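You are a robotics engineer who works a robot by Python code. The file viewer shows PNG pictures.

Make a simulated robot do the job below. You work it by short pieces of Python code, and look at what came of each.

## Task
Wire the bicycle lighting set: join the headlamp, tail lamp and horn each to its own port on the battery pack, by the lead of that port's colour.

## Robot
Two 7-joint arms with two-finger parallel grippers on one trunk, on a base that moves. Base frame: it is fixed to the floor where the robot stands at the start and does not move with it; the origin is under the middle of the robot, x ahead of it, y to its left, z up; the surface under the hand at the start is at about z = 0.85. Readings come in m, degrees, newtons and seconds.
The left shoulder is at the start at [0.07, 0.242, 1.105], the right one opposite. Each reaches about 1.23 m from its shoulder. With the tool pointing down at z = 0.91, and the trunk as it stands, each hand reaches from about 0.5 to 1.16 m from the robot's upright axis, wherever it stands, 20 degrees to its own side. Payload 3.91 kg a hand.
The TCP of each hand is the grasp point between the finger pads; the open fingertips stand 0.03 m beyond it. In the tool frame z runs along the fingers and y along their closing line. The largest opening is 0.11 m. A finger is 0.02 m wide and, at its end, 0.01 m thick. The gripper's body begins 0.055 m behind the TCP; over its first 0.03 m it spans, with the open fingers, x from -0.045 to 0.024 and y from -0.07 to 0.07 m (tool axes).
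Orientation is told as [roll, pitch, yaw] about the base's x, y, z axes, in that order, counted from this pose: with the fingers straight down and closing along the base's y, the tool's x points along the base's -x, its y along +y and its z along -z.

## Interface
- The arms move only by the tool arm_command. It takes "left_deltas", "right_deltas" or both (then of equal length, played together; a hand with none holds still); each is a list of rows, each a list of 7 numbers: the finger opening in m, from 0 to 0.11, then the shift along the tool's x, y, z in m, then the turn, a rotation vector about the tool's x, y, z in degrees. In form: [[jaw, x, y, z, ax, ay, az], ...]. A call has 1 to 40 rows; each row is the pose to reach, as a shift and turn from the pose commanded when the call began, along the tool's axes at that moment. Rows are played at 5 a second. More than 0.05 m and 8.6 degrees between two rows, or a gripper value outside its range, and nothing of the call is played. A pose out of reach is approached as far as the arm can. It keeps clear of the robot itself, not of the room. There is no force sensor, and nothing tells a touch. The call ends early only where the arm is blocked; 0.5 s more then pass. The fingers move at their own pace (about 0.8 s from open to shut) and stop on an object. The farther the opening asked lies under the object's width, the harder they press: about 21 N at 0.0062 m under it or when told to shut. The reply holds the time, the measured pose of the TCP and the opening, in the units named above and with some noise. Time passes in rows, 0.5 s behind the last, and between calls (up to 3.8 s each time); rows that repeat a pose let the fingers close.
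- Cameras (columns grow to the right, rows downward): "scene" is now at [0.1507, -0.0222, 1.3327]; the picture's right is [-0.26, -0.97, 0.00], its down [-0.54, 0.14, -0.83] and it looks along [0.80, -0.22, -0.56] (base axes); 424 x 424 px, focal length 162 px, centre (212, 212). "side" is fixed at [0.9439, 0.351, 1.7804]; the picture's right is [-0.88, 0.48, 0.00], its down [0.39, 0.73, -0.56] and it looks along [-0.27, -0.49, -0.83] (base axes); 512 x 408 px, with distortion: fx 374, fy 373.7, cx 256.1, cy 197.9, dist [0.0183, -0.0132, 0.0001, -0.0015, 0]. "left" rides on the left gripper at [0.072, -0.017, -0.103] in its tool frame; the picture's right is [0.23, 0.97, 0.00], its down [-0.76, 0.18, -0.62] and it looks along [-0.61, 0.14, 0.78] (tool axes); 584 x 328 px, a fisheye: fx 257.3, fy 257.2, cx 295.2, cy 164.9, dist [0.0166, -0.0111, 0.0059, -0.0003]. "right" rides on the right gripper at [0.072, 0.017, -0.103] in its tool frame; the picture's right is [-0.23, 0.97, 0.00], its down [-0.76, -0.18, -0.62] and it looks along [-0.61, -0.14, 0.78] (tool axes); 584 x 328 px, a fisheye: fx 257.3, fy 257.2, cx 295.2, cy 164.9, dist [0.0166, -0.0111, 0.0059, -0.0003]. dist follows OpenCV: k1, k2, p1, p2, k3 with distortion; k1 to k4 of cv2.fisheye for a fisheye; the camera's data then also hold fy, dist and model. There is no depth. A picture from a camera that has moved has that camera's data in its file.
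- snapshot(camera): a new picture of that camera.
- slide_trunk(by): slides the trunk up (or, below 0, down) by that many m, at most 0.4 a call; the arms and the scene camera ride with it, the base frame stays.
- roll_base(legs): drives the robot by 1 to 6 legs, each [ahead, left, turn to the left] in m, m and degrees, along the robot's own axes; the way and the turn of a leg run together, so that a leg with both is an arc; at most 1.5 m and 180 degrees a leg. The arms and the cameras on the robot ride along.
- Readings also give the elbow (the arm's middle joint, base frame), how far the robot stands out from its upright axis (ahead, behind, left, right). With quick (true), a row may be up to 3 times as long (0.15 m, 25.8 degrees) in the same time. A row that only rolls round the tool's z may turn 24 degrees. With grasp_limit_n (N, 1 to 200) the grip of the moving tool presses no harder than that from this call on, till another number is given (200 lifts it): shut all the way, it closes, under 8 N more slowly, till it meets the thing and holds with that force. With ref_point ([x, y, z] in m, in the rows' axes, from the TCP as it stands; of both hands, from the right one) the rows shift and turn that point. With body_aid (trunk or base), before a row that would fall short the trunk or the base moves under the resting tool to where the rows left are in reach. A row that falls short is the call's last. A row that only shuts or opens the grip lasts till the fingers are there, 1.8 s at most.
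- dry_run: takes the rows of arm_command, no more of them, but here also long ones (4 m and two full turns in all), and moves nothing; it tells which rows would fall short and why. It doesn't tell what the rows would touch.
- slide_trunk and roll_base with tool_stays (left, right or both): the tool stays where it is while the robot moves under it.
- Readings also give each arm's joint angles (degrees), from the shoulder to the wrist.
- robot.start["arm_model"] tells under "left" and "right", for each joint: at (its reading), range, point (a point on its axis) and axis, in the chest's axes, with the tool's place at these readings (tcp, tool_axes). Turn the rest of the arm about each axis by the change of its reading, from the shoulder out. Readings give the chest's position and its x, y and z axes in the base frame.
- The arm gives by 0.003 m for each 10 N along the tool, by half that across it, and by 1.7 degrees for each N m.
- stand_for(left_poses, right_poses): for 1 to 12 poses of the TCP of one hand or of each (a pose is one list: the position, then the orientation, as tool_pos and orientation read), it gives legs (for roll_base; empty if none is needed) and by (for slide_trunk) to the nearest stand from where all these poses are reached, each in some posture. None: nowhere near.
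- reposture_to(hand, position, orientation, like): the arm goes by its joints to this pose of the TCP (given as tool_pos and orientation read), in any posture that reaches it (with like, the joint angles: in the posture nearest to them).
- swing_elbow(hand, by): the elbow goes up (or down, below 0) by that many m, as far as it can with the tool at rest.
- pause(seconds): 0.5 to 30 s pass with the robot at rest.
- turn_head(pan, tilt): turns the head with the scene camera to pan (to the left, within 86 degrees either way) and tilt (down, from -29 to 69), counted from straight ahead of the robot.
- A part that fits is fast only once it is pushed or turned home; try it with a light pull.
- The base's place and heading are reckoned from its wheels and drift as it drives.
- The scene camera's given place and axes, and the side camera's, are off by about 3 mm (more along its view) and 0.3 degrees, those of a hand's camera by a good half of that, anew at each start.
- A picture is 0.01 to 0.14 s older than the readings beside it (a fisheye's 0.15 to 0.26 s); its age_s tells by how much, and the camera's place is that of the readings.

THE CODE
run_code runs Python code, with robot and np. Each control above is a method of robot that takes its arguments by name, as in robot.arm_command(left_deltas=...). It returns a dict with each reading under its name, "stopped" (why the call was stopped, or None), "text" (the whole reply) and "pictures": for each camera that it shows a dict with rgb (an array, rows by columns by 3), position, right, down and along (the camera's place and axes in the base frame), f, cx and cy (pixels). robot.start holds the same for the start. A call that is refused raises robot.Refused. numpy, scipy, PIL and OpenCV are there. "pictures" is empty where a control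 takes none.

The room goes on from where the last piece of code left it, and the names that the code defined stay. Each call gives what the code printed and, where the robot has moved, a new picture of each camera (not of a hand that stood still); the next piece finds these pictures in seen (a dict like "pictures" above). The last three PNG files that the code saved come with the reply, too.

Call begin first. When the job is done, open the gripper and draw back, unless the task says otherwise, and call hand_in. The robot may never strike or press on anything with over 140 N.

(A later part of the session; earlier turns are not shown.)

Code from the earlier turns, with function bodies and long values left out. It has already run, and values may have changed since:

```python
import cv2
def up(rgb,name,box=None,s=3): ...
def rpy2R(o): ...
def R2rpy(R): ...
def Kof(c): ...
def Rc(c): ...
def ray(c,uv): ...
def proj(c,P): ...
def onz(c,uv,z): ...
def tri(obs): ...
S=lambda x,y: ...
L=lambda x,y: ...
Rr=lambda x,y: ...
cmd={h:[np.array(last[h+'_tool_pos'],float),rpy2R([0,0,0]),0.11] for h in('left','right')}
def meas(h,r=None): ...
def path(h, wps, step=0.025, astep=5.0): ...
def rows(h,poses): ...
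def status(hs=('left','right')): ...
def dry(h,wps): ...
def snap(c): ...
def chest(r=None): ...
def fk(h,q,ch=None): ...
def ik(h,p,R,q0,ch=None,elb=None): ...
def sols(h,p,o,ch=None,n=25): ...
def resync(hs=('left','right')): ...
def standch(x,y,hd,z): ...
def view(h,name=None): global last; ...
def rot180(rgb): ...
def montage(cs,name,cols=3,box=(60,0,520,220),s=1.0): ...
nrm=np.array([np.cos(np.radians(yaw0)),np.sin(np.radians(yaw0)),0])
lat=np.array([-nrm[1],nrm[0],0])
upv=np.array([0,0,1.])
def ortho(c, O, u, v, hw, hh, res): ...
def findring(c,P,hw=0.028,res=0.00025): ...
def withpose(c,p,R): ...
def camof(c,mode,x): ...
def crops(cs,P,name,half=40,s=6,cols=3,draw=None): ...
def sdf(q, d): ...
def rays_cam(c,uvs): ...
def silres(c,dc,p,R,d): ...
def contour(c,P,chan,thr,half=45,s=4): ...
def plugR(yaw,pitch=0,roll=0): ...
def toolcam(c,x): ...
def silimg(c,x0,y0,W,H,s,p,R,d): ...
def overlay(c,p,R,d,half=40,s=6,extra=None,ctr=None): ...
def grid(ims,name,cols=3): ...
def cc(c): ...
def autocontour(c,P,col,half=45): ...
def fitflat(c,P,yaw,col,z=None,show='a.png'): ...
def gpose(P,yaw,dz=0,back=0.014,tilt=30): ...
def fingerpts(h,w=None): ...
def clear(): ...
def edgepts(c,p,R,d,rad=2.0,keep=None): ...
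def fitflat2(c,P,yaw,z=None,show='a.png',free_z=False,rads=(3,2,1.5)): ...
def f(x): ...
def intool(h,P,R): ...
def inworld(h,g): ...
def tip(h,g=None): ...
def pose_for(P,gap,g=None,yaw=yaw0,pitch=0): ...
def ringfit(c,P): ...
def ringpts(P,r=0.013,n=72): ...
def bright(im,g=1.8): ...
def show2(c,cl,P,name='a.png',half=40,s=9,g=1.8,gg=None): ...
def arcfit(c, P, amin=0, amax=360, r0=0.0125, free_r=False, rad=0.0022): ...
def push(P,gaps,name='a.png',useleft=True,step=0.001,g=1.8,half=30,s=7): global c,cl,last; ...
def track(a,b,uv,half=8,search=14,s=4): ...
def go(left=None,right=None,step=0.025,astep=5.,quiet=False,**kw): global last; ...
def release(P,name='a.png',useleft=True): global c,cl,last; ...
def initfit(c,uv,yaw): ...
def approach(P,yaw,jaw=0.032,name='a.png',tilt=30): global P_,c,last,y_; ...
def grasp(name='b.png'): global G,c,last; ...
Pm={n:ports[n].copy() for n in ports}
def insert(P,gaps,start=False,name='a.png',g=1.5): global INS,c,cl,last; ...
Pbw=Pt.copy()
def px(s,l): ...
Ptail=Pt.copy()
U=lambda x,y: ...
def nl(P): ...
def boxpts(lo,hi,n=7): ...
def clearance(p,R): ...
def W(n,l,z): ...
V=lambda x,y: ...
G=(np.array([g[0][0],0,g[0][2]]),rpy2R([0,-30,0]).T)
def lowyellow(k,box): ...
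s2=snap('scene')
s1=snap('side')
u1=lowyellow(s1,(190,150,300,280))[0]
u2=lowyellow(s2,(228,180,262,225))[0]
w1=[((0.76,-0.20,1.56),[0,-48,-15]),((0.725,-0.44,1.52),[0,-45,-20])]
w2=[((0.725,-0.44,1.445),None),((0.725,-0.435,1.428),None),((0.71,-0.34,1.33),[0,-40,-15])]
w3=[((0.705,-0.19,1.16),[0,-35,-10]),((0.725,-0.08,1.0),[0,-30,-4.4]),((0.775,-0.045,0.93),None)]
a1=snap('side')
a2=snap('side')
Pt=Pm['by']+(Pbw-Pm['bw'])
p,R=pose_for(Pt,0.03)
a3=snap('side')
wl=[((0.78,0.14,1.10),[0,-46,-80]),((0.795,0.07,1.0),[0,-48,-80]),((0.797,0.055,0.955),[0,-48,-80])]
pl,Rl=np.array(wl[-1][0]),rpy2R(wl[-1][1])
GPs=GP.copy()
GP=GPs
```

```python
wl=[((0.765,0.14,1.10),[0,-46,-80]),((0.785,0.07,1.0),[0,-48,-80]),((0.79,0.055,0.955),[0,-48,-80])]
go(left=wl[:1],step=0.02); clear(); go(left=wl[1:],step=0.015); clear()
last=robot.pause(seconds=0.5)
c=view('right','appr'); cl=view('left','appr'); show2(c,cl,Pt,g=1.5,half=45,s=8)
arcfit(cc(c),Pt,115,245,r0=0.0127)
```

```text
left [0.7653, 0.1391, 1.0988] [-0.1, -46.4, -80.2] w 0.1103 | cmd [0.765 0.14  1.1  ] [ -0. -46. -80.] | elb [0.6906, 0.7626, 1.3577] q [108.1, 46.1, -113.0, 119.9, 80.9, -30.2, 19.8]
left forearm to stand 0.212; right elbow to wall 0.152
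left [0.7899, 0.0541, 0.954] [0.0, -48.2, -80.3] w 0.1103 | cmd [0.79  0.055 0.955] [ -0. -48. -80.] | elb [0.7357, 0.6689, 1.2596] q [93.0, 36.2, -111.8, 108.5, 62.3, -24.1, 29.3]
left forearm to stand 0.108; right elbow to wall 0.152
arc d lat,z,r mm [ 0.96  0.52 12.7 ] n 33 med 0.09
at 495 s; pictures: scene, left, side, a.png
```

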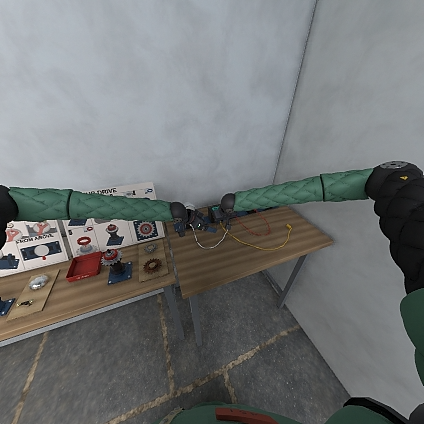

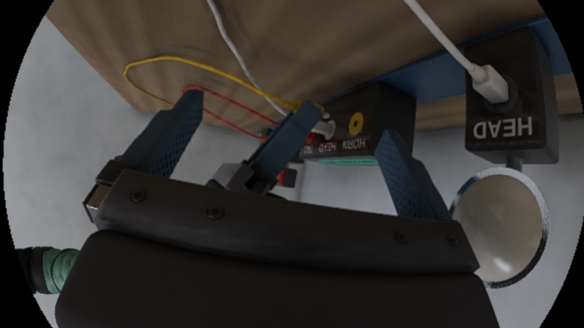

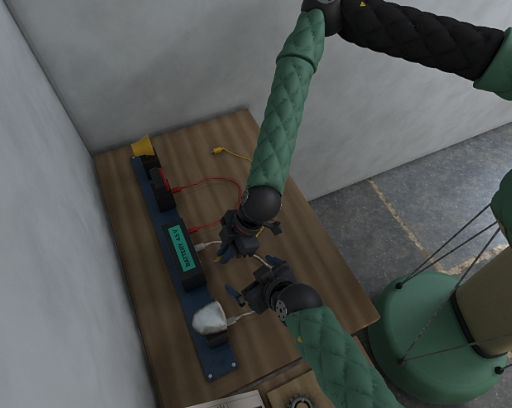

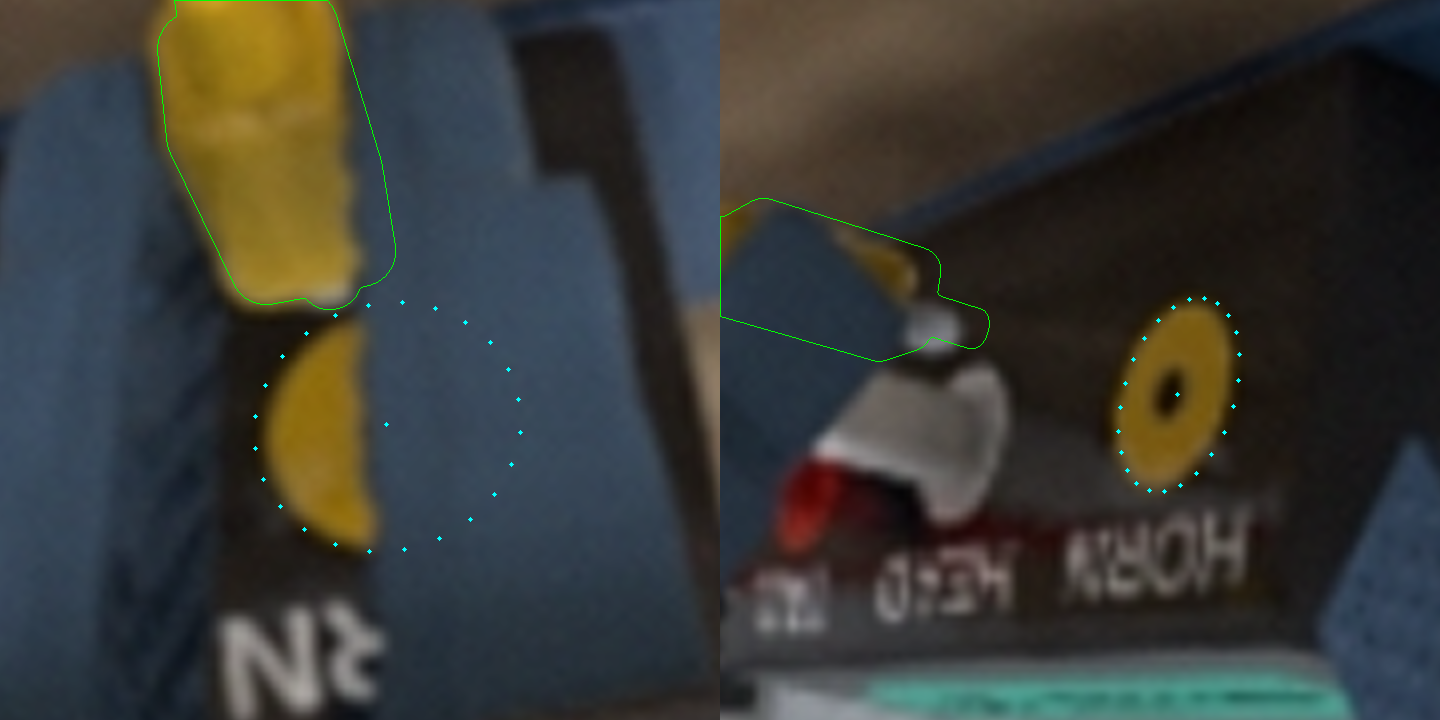

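```python
p_,R_=inworld('right',G); G=(intool('right',p_-nrm*0.0022+upv*0.0015,R_)[0],G[1]); print(G[0])
Pt=Pt+lat*0.0007+upv*0.0005
p,R=pose_for(Pt,0.013)
go(right=[(p,R)],step=0.004); last=robot.pause(seconds=0.5)
c=view('right','appr'); cl=view('left','appr'); show2(c,cl,Pt,half=30,s=12,g=1.8)
arcfit(cc(c),Pt,105,185,r0=0.0127)
```

```text
[ 0.0008 -0.      0.0279]
right [0.832, -0.0466, 0.9239] [0.5, -29.6, -4.7] w 0.0118 | cmd [ 0.8345 -0.0448  0.9241] [  0.  -30.   -4.4] | elb [0.3744, -0.34, 1.2841] q [95.9, 36.4, -114.4, 102.2, 61.3, -51.4, 64.3]
arc d lat,z,r mm [-0.34  0.07 12.7 ] n 20 med 0.01
at 497 s; pictures: scene, right, side, a.png
```

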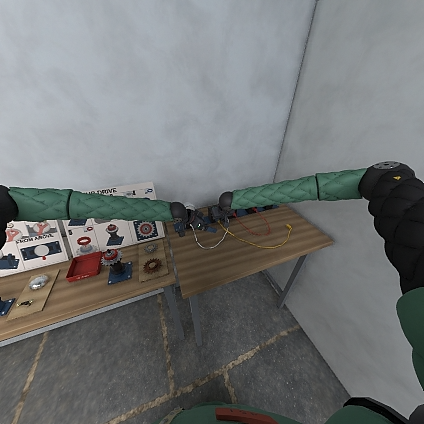

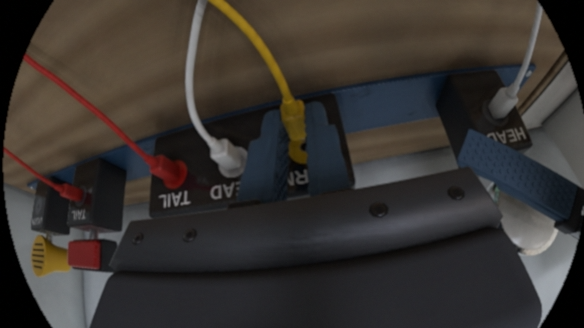

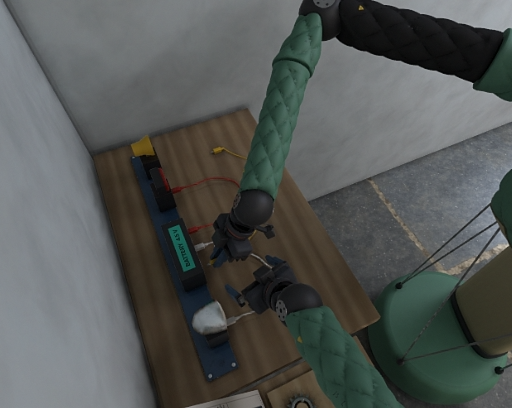

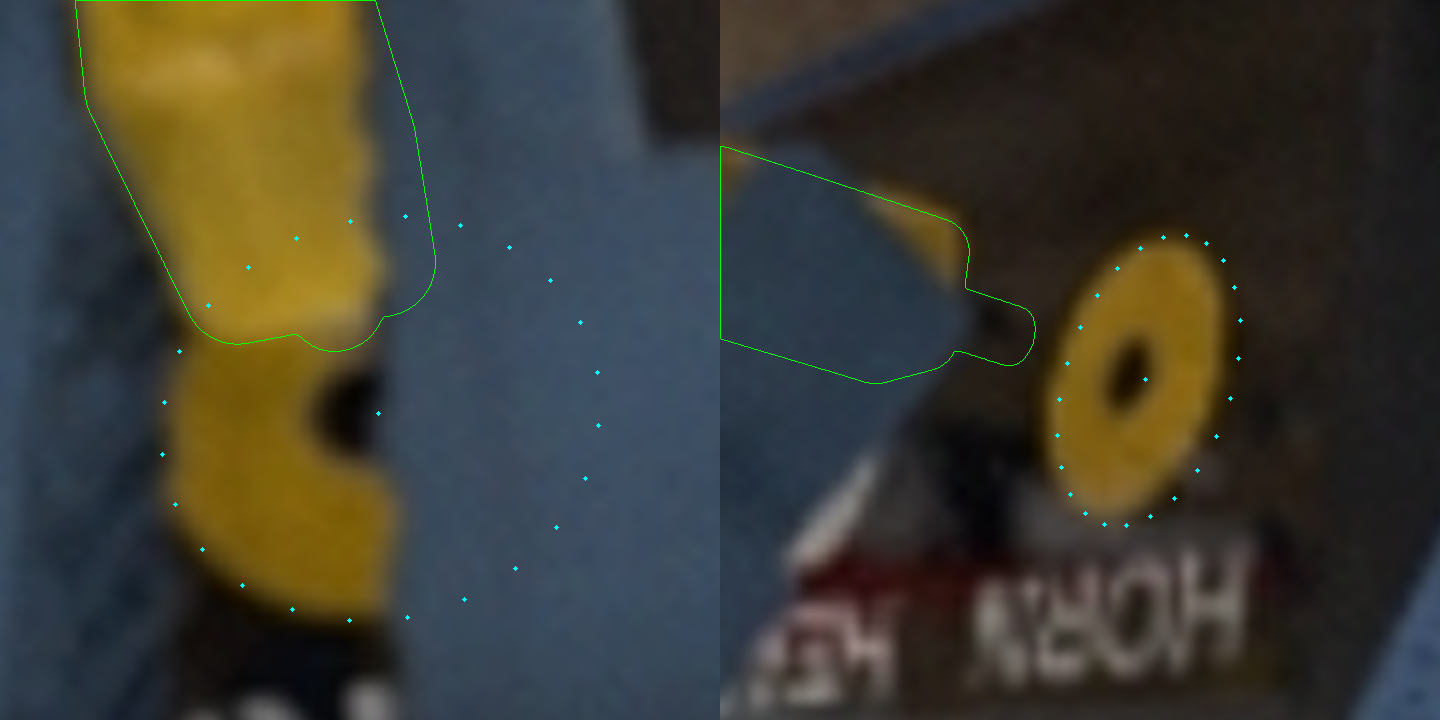

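```python
Pt=Pt-lat*0.0004+upv*0.0005-nrm*0.0004
insert(Pt,[0.003,-0.002,-0.005,-0.008,-0.011,-0.013,-0.015],start=True)
```

```text
cmd depth -3.0  seen -3.0  lag 0.0  up 0.0 | reading [0. 0. 0.] [0.5, -29.6, -4.7] slip px [ 0. -0.]
cmd depth 2.0  seen 1.3  lag 0.7  up 1.1 | reading [-1.7 -1.3  1. ] [0.3, -29.6, -4.7] slip px [-0.1 -0. ]
cmd depth 5.0  seen 4.1  lag 0.9  up 0.9 | reading [-2.2 -0.3  2.1] [0.3, -29.6, -4.7] slip px [-0.1  0. ]
cmd depth 8.0  seen 5.8  lag 2.2  up 0.9 | reading [-2.3 -0.3  1.4] [0.4, -29.4, -4.6] slip px [-0.1  0.1]
cmd depth 11.0  seen 8.9  lag 2.1  up 0.7 | reading [-2.7 -1.9  0.4] [0.1, -29.4, -4.4] slip px [-0.1 -0.1]
cmd depth 13.0  seen 10.6  lag 2.4  up 0.8 | reading [-3.3 -0.8  1.1] [0.2, -29.4, -4.4] slip px [-0.1 -0. ]
cmd depth 15.0  seen 10.4  lag 4.6  up 1.4 | reading [-5.1 -0.9  1.2] [0.1, -29.2, -4.5] slip px [-0.  0.]
at 508 s; pictures: scene, right, side, a.png
```

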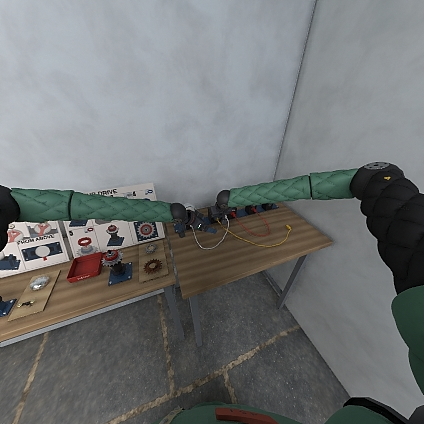

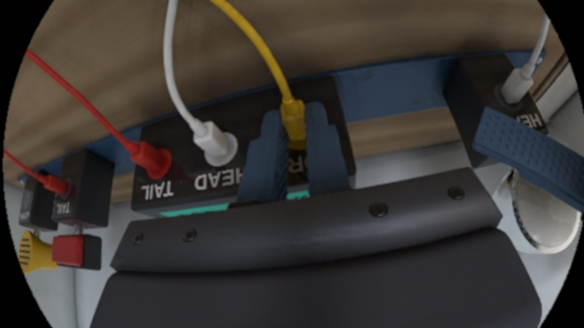

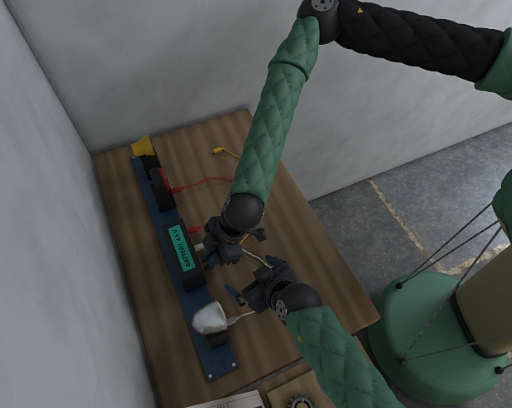

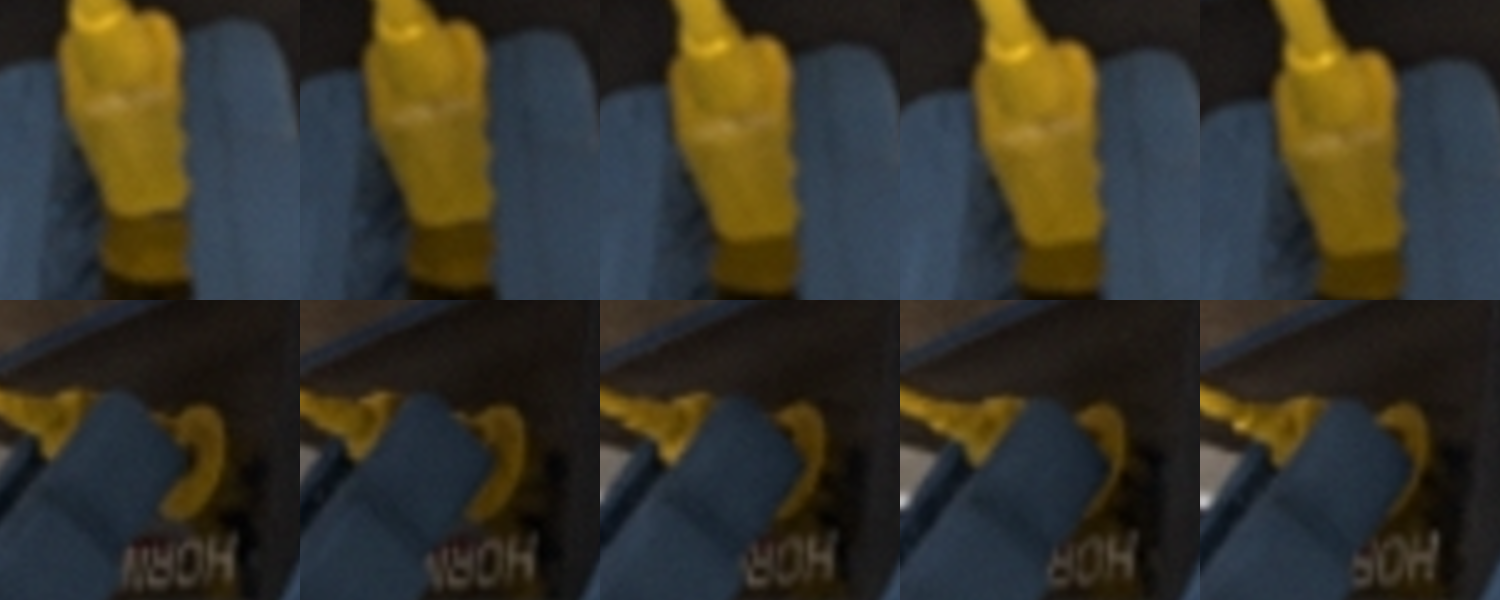

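```python
insert(Pt,[-0.0165,-0.0087,-0.015,-0.0112],name='b.png')
release(Pt); Pby=Pt.copy()
```

```text
cmd depth 16.5  seen 10.5  lag 6.0  up 1.3 | reading [-6.5 -1.   1.3] [0.3, -28.9, -4.4] slip px [ 0.1 -0. ]
cmd depth 8.7  seen 10.4  lag -1.7  up 0.9 | reading [ 1.  -0.9  0.8] [0.1, -30.0, -4.5] slip px [-0.1  0.1]
cmd depth 15.0  seen 10.6  lag 4.4  up 1.1 | reading [-5.  -0.9  1.1] [0.0, -29.1, -4.5] slip px [ 0. -0.]
cmd depth 11.2  seen 10.5  lag 0.7  up 0.7 | reading [-1.4 -0.9  0.9] [0.0, -29.5, -4.5] slip px [-0.2 -0. ]
right [0.8356, -0.045, 0.9614] [0.0, -29.5, -4.5] w 0.0698 | cmd [ 0.8383 -0.0455  0.9606] [  0.  -30.   -4.4] | elb [0.3695, -0.3398, 1.3022] q [96.8, 36.6, -113.1, 102.3, 63.1, -53.0, 62.8]
at 519 s; pictures: scene, right, side, b.png, a.png
```

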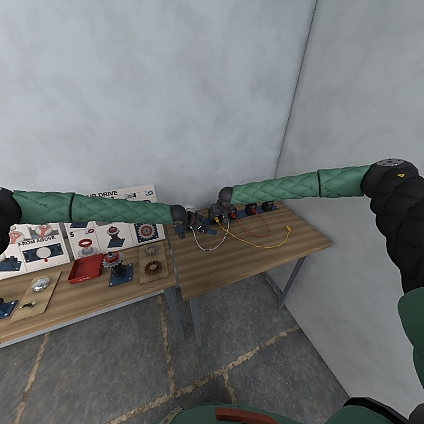

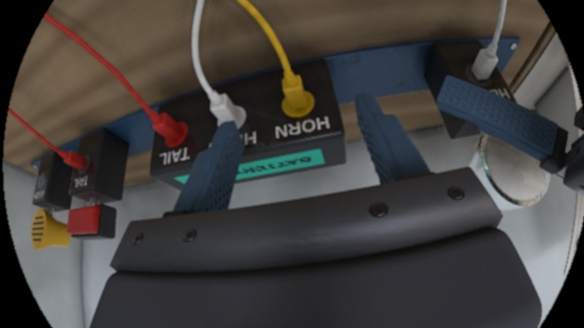

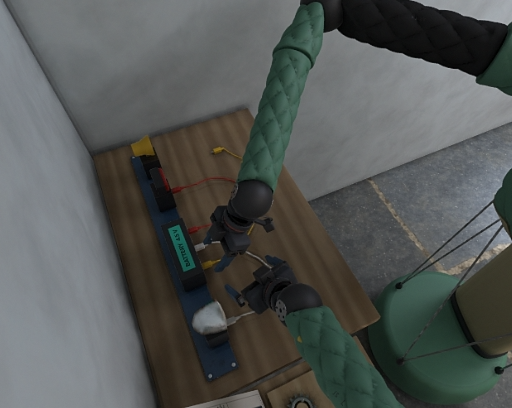

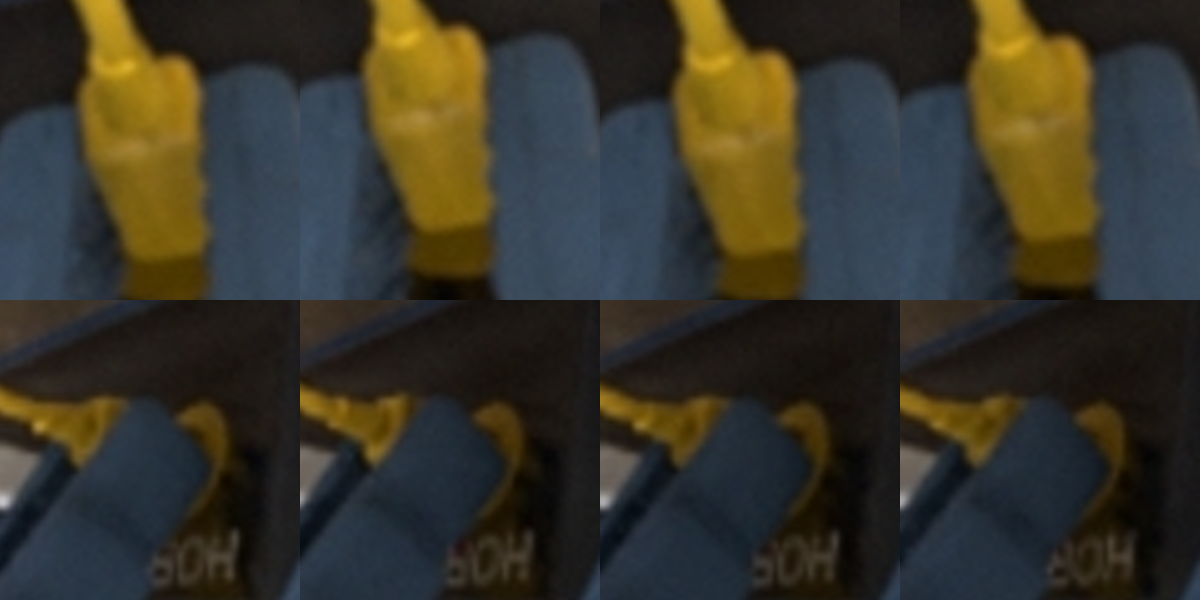

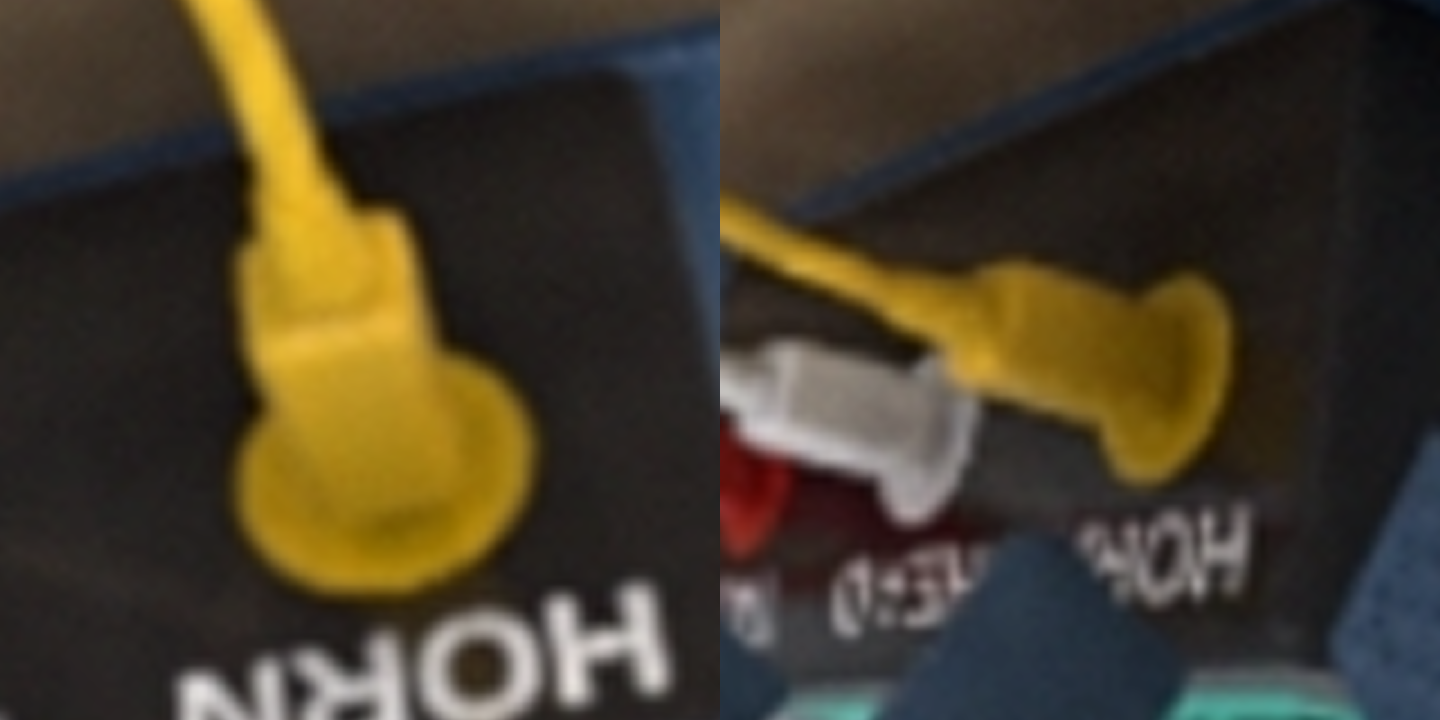

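```python
sd=seen['side']; Pa=onz(sd,(218,151),0.858); print(Pa,np.degrees(np.arctan2(*(onz(sd,(212,152.6),0.856)-onz(sd,(224,149),0.856))[[1,0]])))
go(left=[((0.78,0.06,1.0),None),((0.77,0.06,1.07),None)],step=0.02)
w=[((0.80,-0.05,0.98),None),((0.73,-0.34,0.98),[0,-25,-10]),((Pa[0]-0.002,Pa[1]+0.002,0.935),[0,-20,-10])]
dry('right',w); go(right=w); clear(); last=robot.pause(seconds=0.5)
c=view('right','yR'); up(c['rgb'],'a.png',(200,0,400,180),5)
```

```text
[ 0.668  -0.4177  0.858 ] -6.342365682142016
left [0.7693, 0.0602, 1.0702] [0.2, -48.3, -80.5] w 0.1103 | cmd [0.77 0.06 1.07] [ -0. -48. -80.] | elb [0.7274, 0.6878, 1.3362] q [101.2, 38.0, -110.4, 114.0, 70.2, -28.3, 28.7]
every row is in reach
right [0.6642, -0.4172, 0.9359] [0.3, -19.7, -9.9] w 0.0698 | cmd [ 0.666  -0.4157  0.935 ] [  0. -20. -10.] | elb [0.1228, -0.4436, 1.2914] q [97.5, 65.5, -116.2, 95.9, 82.8, -51.6, 23.5]
left forearm to stand 0.204; right elbow to wall 0.036
at 527 s; pictures: scene, right, left, side, a.png
```

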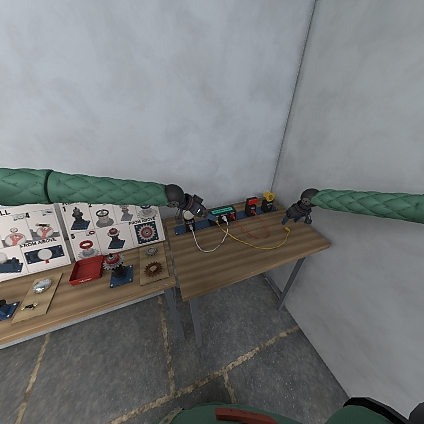

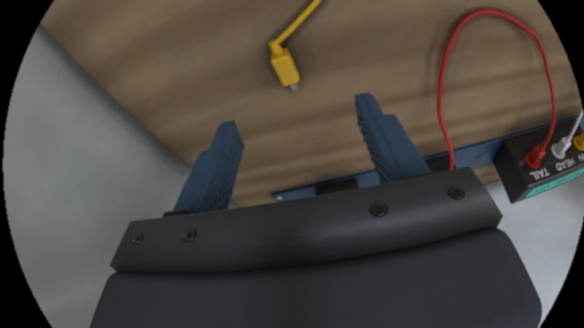

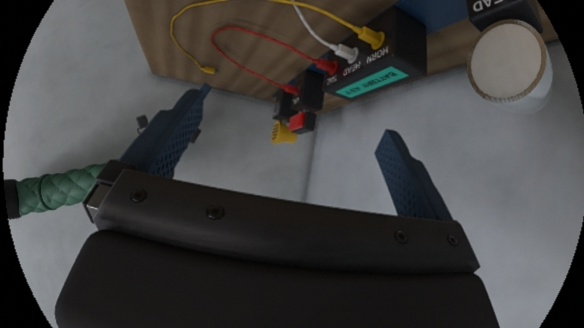

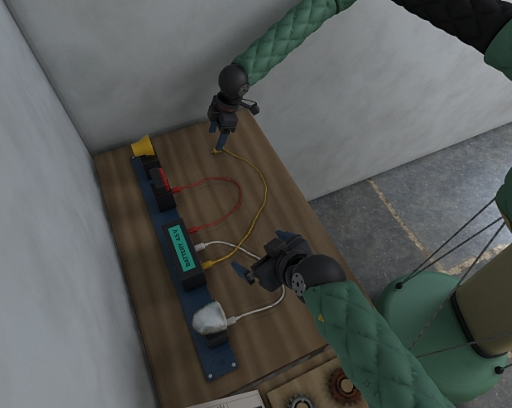

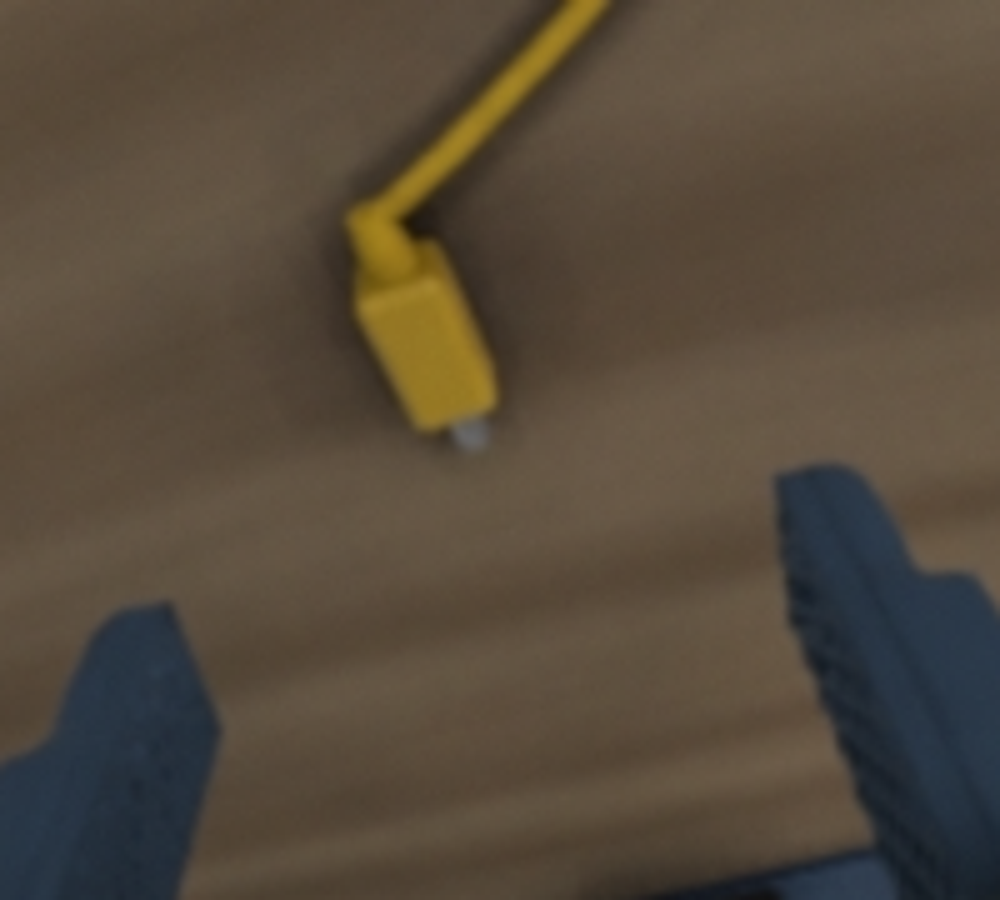

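```python
P_,y_=initfit(cc(c),(200+425/5,335/5),-1)
approach(P_,y_,jaw=0.028); clear()
```

```text
fit [ 0.6726 -0.4203  0.8557] -3.5 n 106 rms mm 0.17
fit [ 0.6722 -0.4203  0.8557] -3.3 n 97 rms mm 0.13
right [0.656, -0.4191, 0.8826] [0.6, -29.6, -3.5] w 0.028 | cmd [ 0.6582 -0.4195  0.881 ] [ -0.  -30.   -3.3] | elb [0.1008, -0.4466, 1.2604] q [91.0, 68.0, -115.3, 96.6, 77.1, -36.7, 19.4]
fit [ 0.6735 -0.4213  0.8557] -2.5 n 94 rms mm 0.19
fit [ 0.6709 -0.4208  0.8575] -3.2 n 97 rms mm 0.14
in tool [-0.0007 -0.0008  0.0296] yaw diff 0.8
left forearm to stand 0.204; right elbow to wall 0.031
at 530 s; pictures: scene, right, side, a.png
```

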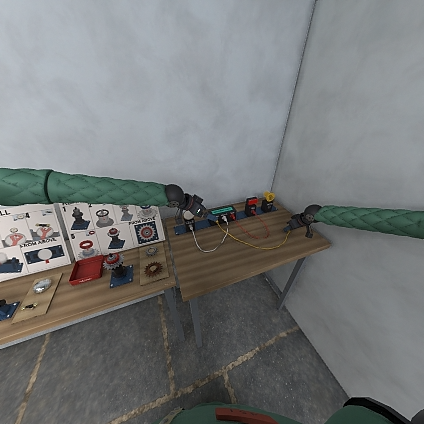

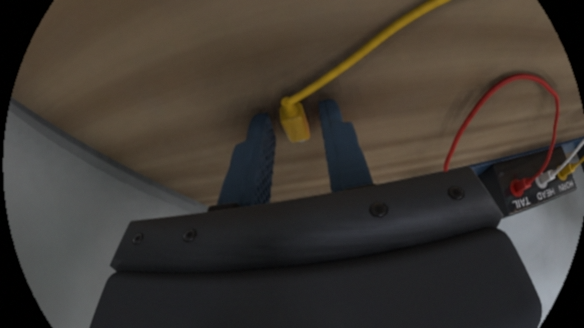

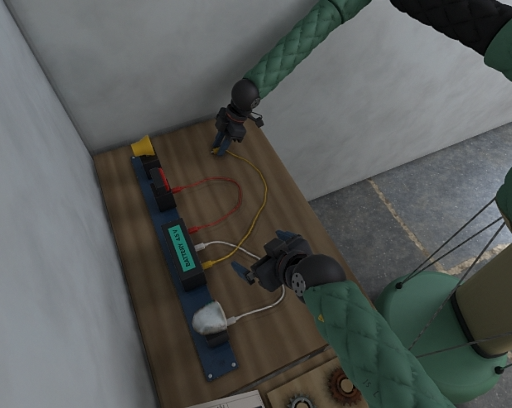

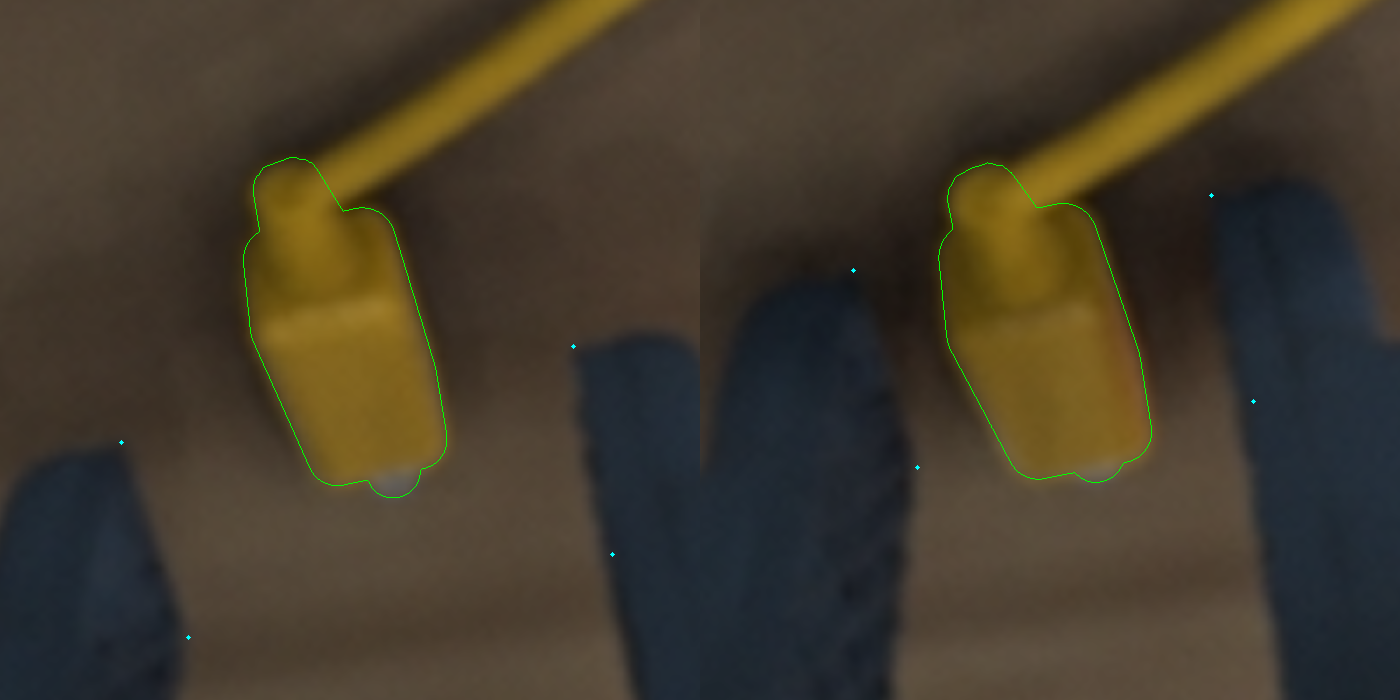

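```python
go(right=[(cmd['right'][0]-plugR(y_)[:,0]*0.001+[0,0,0.0003],None)],quiet=True); last=robot.pause(seconds=0.5)
c=view('right','at'); P_,y_=fitflat2(cc(c),P_,y_,show=None); print(intool('right',P_,plugR(y_))[0])
grasp()
Pt=Pm['horn']+(Ptail-Pm['tail'])*0.5
p,R=pose_for(Pt,0.03)
go(right=[((0.68,-0.41,0.98),[0,-30,-4.4]),((0.75,-0.42,0.975),None),(p-nrm*0.015,R),(p,R)],step=0.008,astep=4); clear()
wl=[((0.765,-0.15,1.06),[0,-48,-82]),((0.768,-0.30,1.02),[0,-48,-82]),((0.772,-0.33,0.958),[0,-48,-82])]
pl,Rl=np.array(wl[-1][0]),rpy2R(wl[-1][1]); GPs=GP.copy(); GP=np.vstack([GP*[1,-1,1],boxpts([-.012,-.072,-.06],[.012,.072,0.03],5)])
print({k:round(float(v),3) for k,v in clearance(pl,Rl).items() if v<0.05}); GP=GPs
dry('left',wl)
```

```text
fit [ 0.6741 -0.4207  0.8557] -2.5 n 93 rms mm 0.18
[-0.0019 -0.0003  0.0306]
right [0.6551, -0.4202, 0.9252] [0.1, -29.4, -3.3] w 0.0117 | cmd [ 0.6572 -0.4195  0.9243] [ -0.  -30.   -3.3] | elb [0.0859, -0.4498, 1.2735] q [94.4, 69.4, -114.6, 98.5, 78.6, -40.8, 18.4]
right [0.7844, -0.4288, 0.9262] [0.3, -29.7, -4.5] w 0.0117 | cmd [ 0.7861 -0.4274  0.926 ] [  0.  -30.   -4.4] | elb [0.2078, -0.4248, 1.2659] q [90.4, 56.2, -110.4, 82.1, 85.3, -40.6, 14.4]
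left forearm to stand 0.202; right elbow to wall 0.061
{'tpost': 0.017, 'tlamp': 0.007, 'horn': 0.05}
every row is in reach
at 540 s; pictures: scene, right, side, b.png
```

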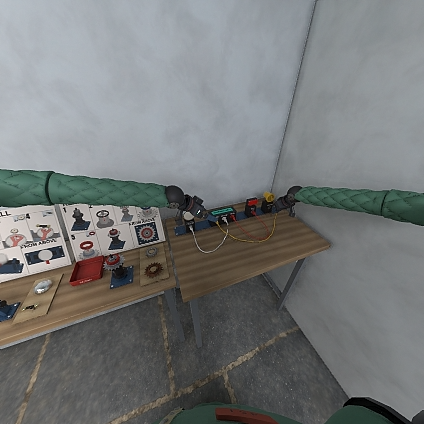

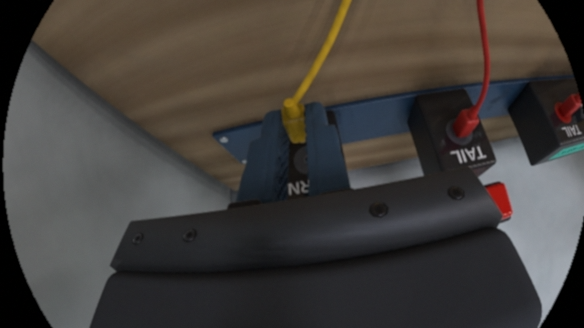

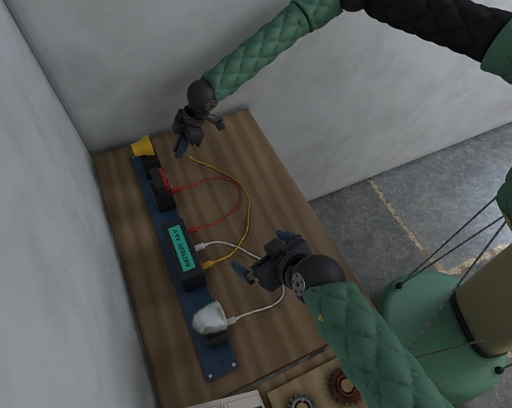

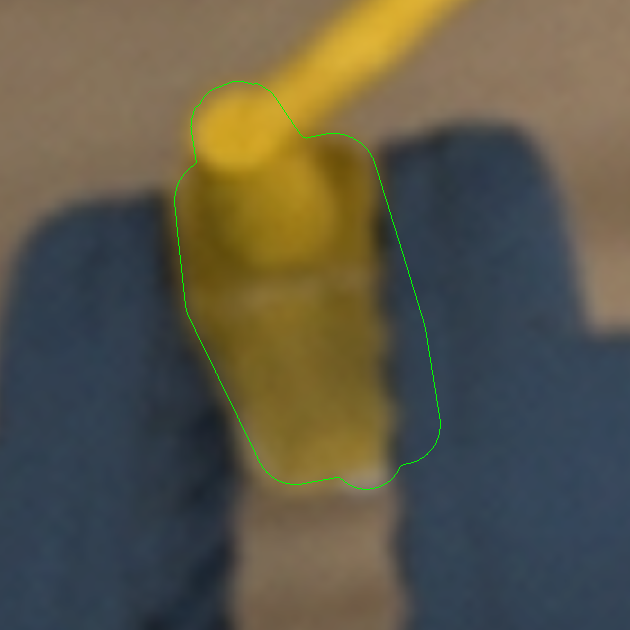

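```python
wl=[((0.755,-0.15,1.06),[0,-48,-80]),((0.753,-0.30,1.02),None),((0.755,-0.325,0.96),None)]
pl,Rl=np.array(wl[-1][0]),rpy2R([0,-48,-80]); GPs=GP.copy(); GP=np.vstack([GP*[1,-1,1],boxpts([-.012,-.072,-.06],[.012,.072,0.03],5)])
print({k:round(float(v),3) for k,v in clearance(pl,Rl).items() if v<0.05}); GP=GPs
dry('left',wl)
go(left=wl,step=0.02); clear()
last=robot.pause(seconds=0.5)
c=view('right','appr'); cl=view('left','appr'); show2(c,cl,Pt,g=2.0)
arcfit(cc(c),Pt,115,245,r0=0.0125)
```

```text
{'tpost': 0.032, 'tlamp': 0.02}
every row is in reach
left [0.7515, -0.3258, 0.9607] [0.1, -48.3, -80.5] w 0.1103 | cmd [ 0.755 -0.325  0.96 ] [ -0. -48. -80.] | elb [0.6889, 0.3027, 1.2405] q [86.7, -3.6, -107.2, 67.6, 74.3, -26.0, 24.1]
left forearm to stand 0.231; right elbow to wall 0.062
arc d lat,z,r mm [-0.75  1.39 12.5 ] n 33 med 0.1
at 546 s; pictures: scene, left, side, a.png
```

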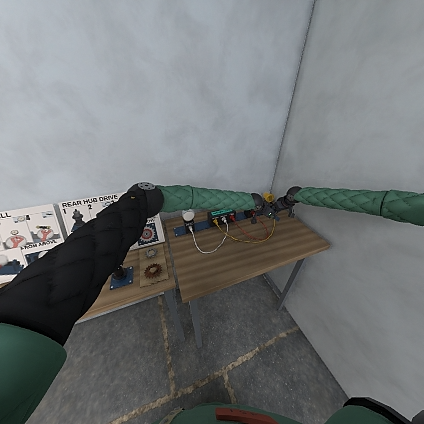

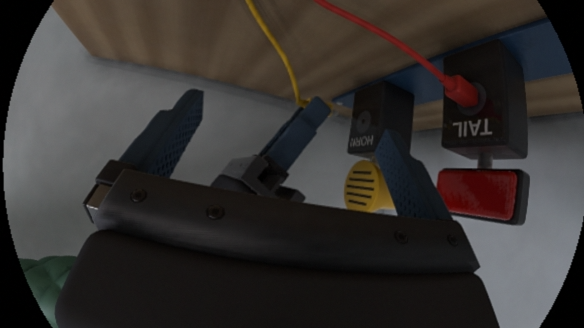

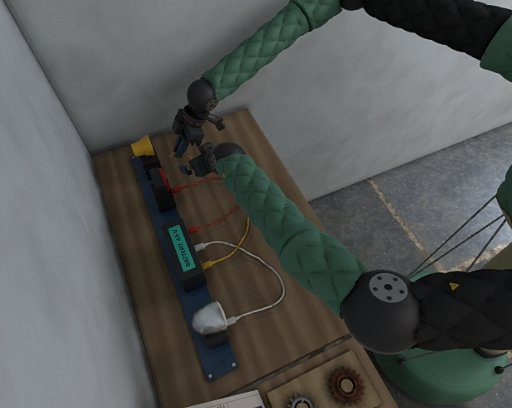

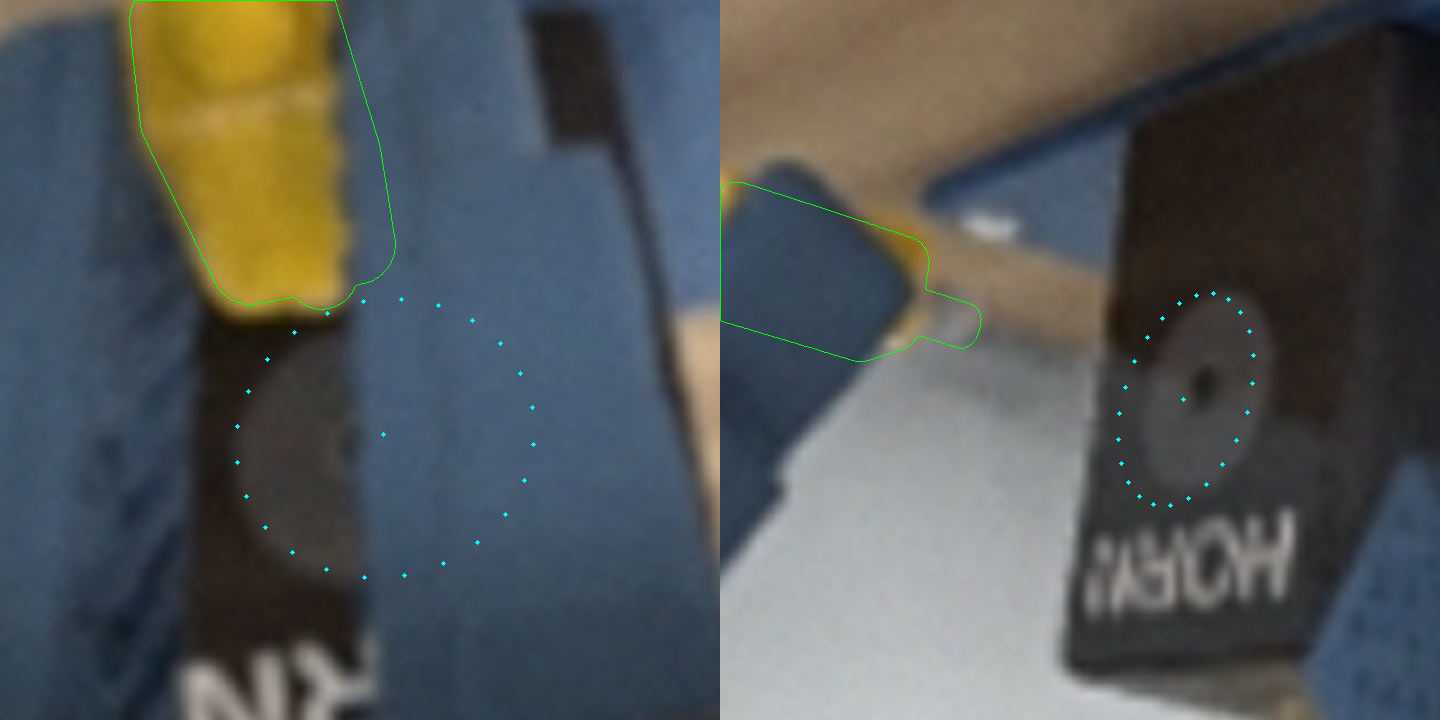

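```python
p_,R_=inworld('right',G); G=(intool('right',p_-nrm*0.0027+upv*0.0027,R_)[0],G[1]); print(G[0])
Pt=Pt+nrm*0.0008+upv*0.0008-lat*0.0007
p,R=pose_for(Pt,0.018)
go(right=[(p,R)],step=0.003); last=robot.pause(seconds=0.5)
c=view('right','appr'); cl=view('left','appr'); show2(c,cl,Pt,half=30,s=12,g=2.4)
arcfit(cc(c),Pt,110,200,r0=0.0125)
```

```text
[-0.0009 -0.      0.027 ]
right [0.7999, -0.4311, 0.9227] [0.3, -29.7, -4.5] w 0.0117 | cmd [ 0.8015 -0.4293  0.9241] [  0.  -30.   -4.4] | elb [0.2226, -0.4205, 1.269] q [89.7, 54.6, -109.9, 80.0, 85.8, -40.6, 13.9]
arc d lat,z,r mm [ 0.49  0.42 12.5 ] n 23 med 0.1
at 549 s; pictures: scene, right, side, a.png
```

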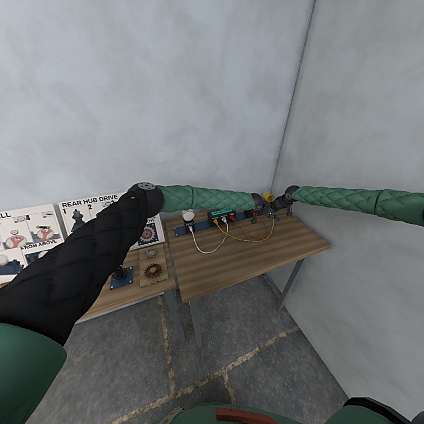

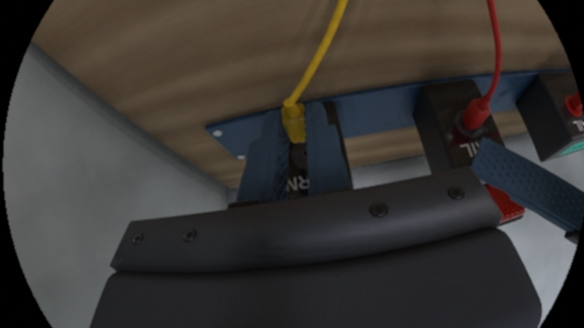

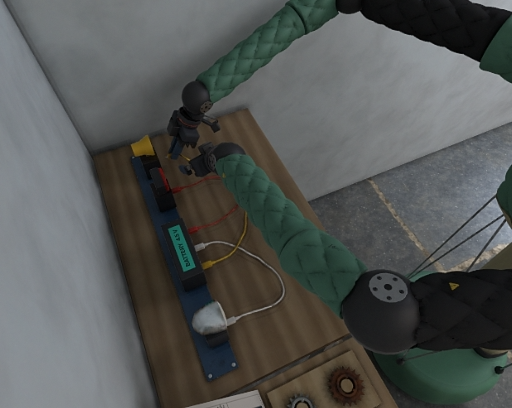

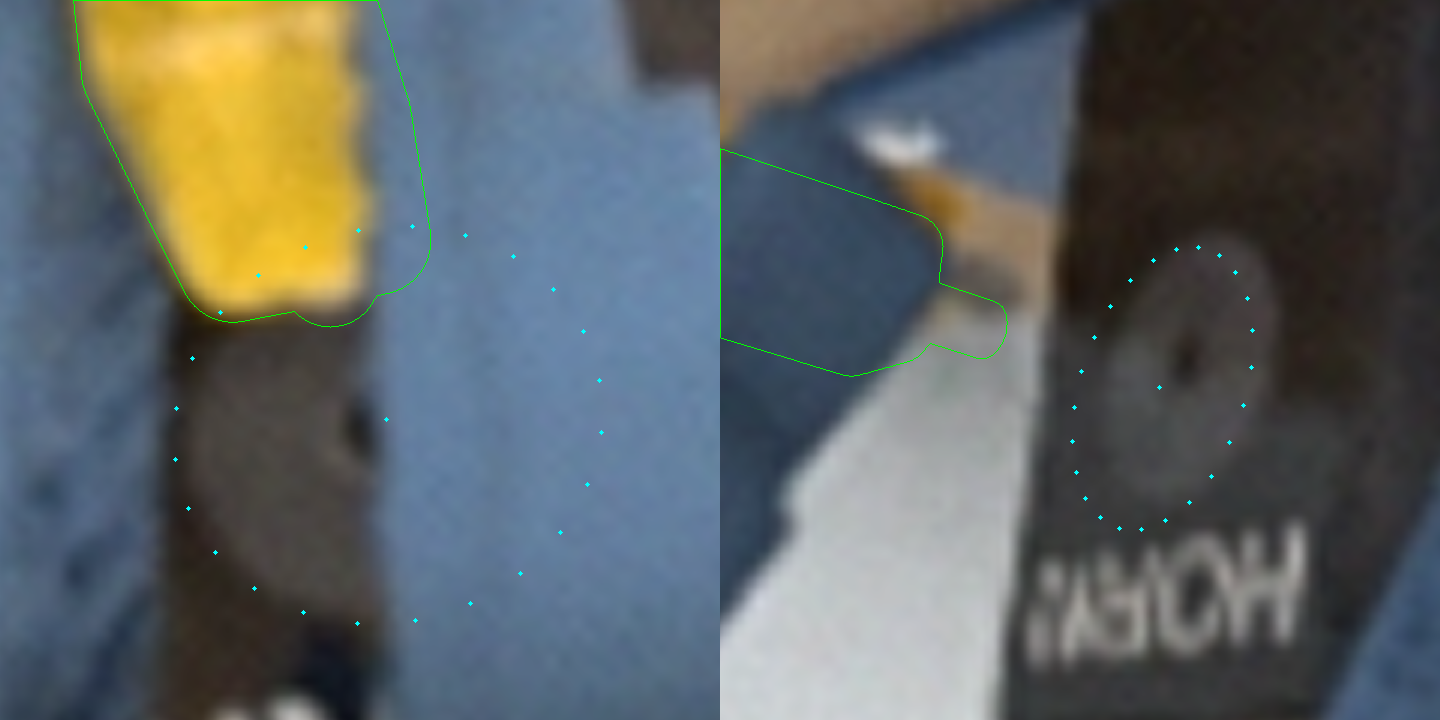

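```python
Pt=Pt+lat*0.0002+upv*0.0003+nrm*0.0002
insert(Pt,[0.003,-0.002,-0.005,-0.008,-0.011,-0.013,-0.015],start=True,g=2.0)
```

```text
cmd depth -3.0  seen -3.0  lag -0.0  up 0.0 | reading [0. 0. 0.] [0.3, -29.7, -4.5] slip px [-0. -0.]
cmd depth 2.0  seen -0.1  lag 2.1  up 0.1 | reading [-0.5 -1.3  0.1] [0.3, -29.6, -4.4] slip px [-0.2 -0.9]
cmd depth 5.0  seen 3.2  lag 1.8  up 1.3 | reading [-1.6 -1.4  0.7] [0.2, -29.4, -4.5] slip px [-0.2 -0.8]
cmd depth 8.0  seen 4.7  lag 3.3  up 1.5 | reading [-3.8 -0.7  0.9] [0.3, -29.2, -4.4] slip px [-0.2 -1. ]
cmd depth 11.0  seen 8.0  lag 3.0  up 1.3 | reading [-2.9  0.3  0.6] [0.2, -29.3, -4.4] slip px [-0.2 -0.9]
cmd depth 13.0  seen 9.0  lag 4.0  up 1.9 | reading [-3.1 -0.8  1.5] [0.2, -29.1, -4.4] slip px [-0.1 -0.9]
cmd depth 15.0  seen 8.8  lag 6.2  up 2.1 | reading [-4.8 -1.   1.7] [0.2, -28.8, -4.3] slip px [-0.3 -0.9]
at 560 s; pictures: scene, right, side, a.png
```

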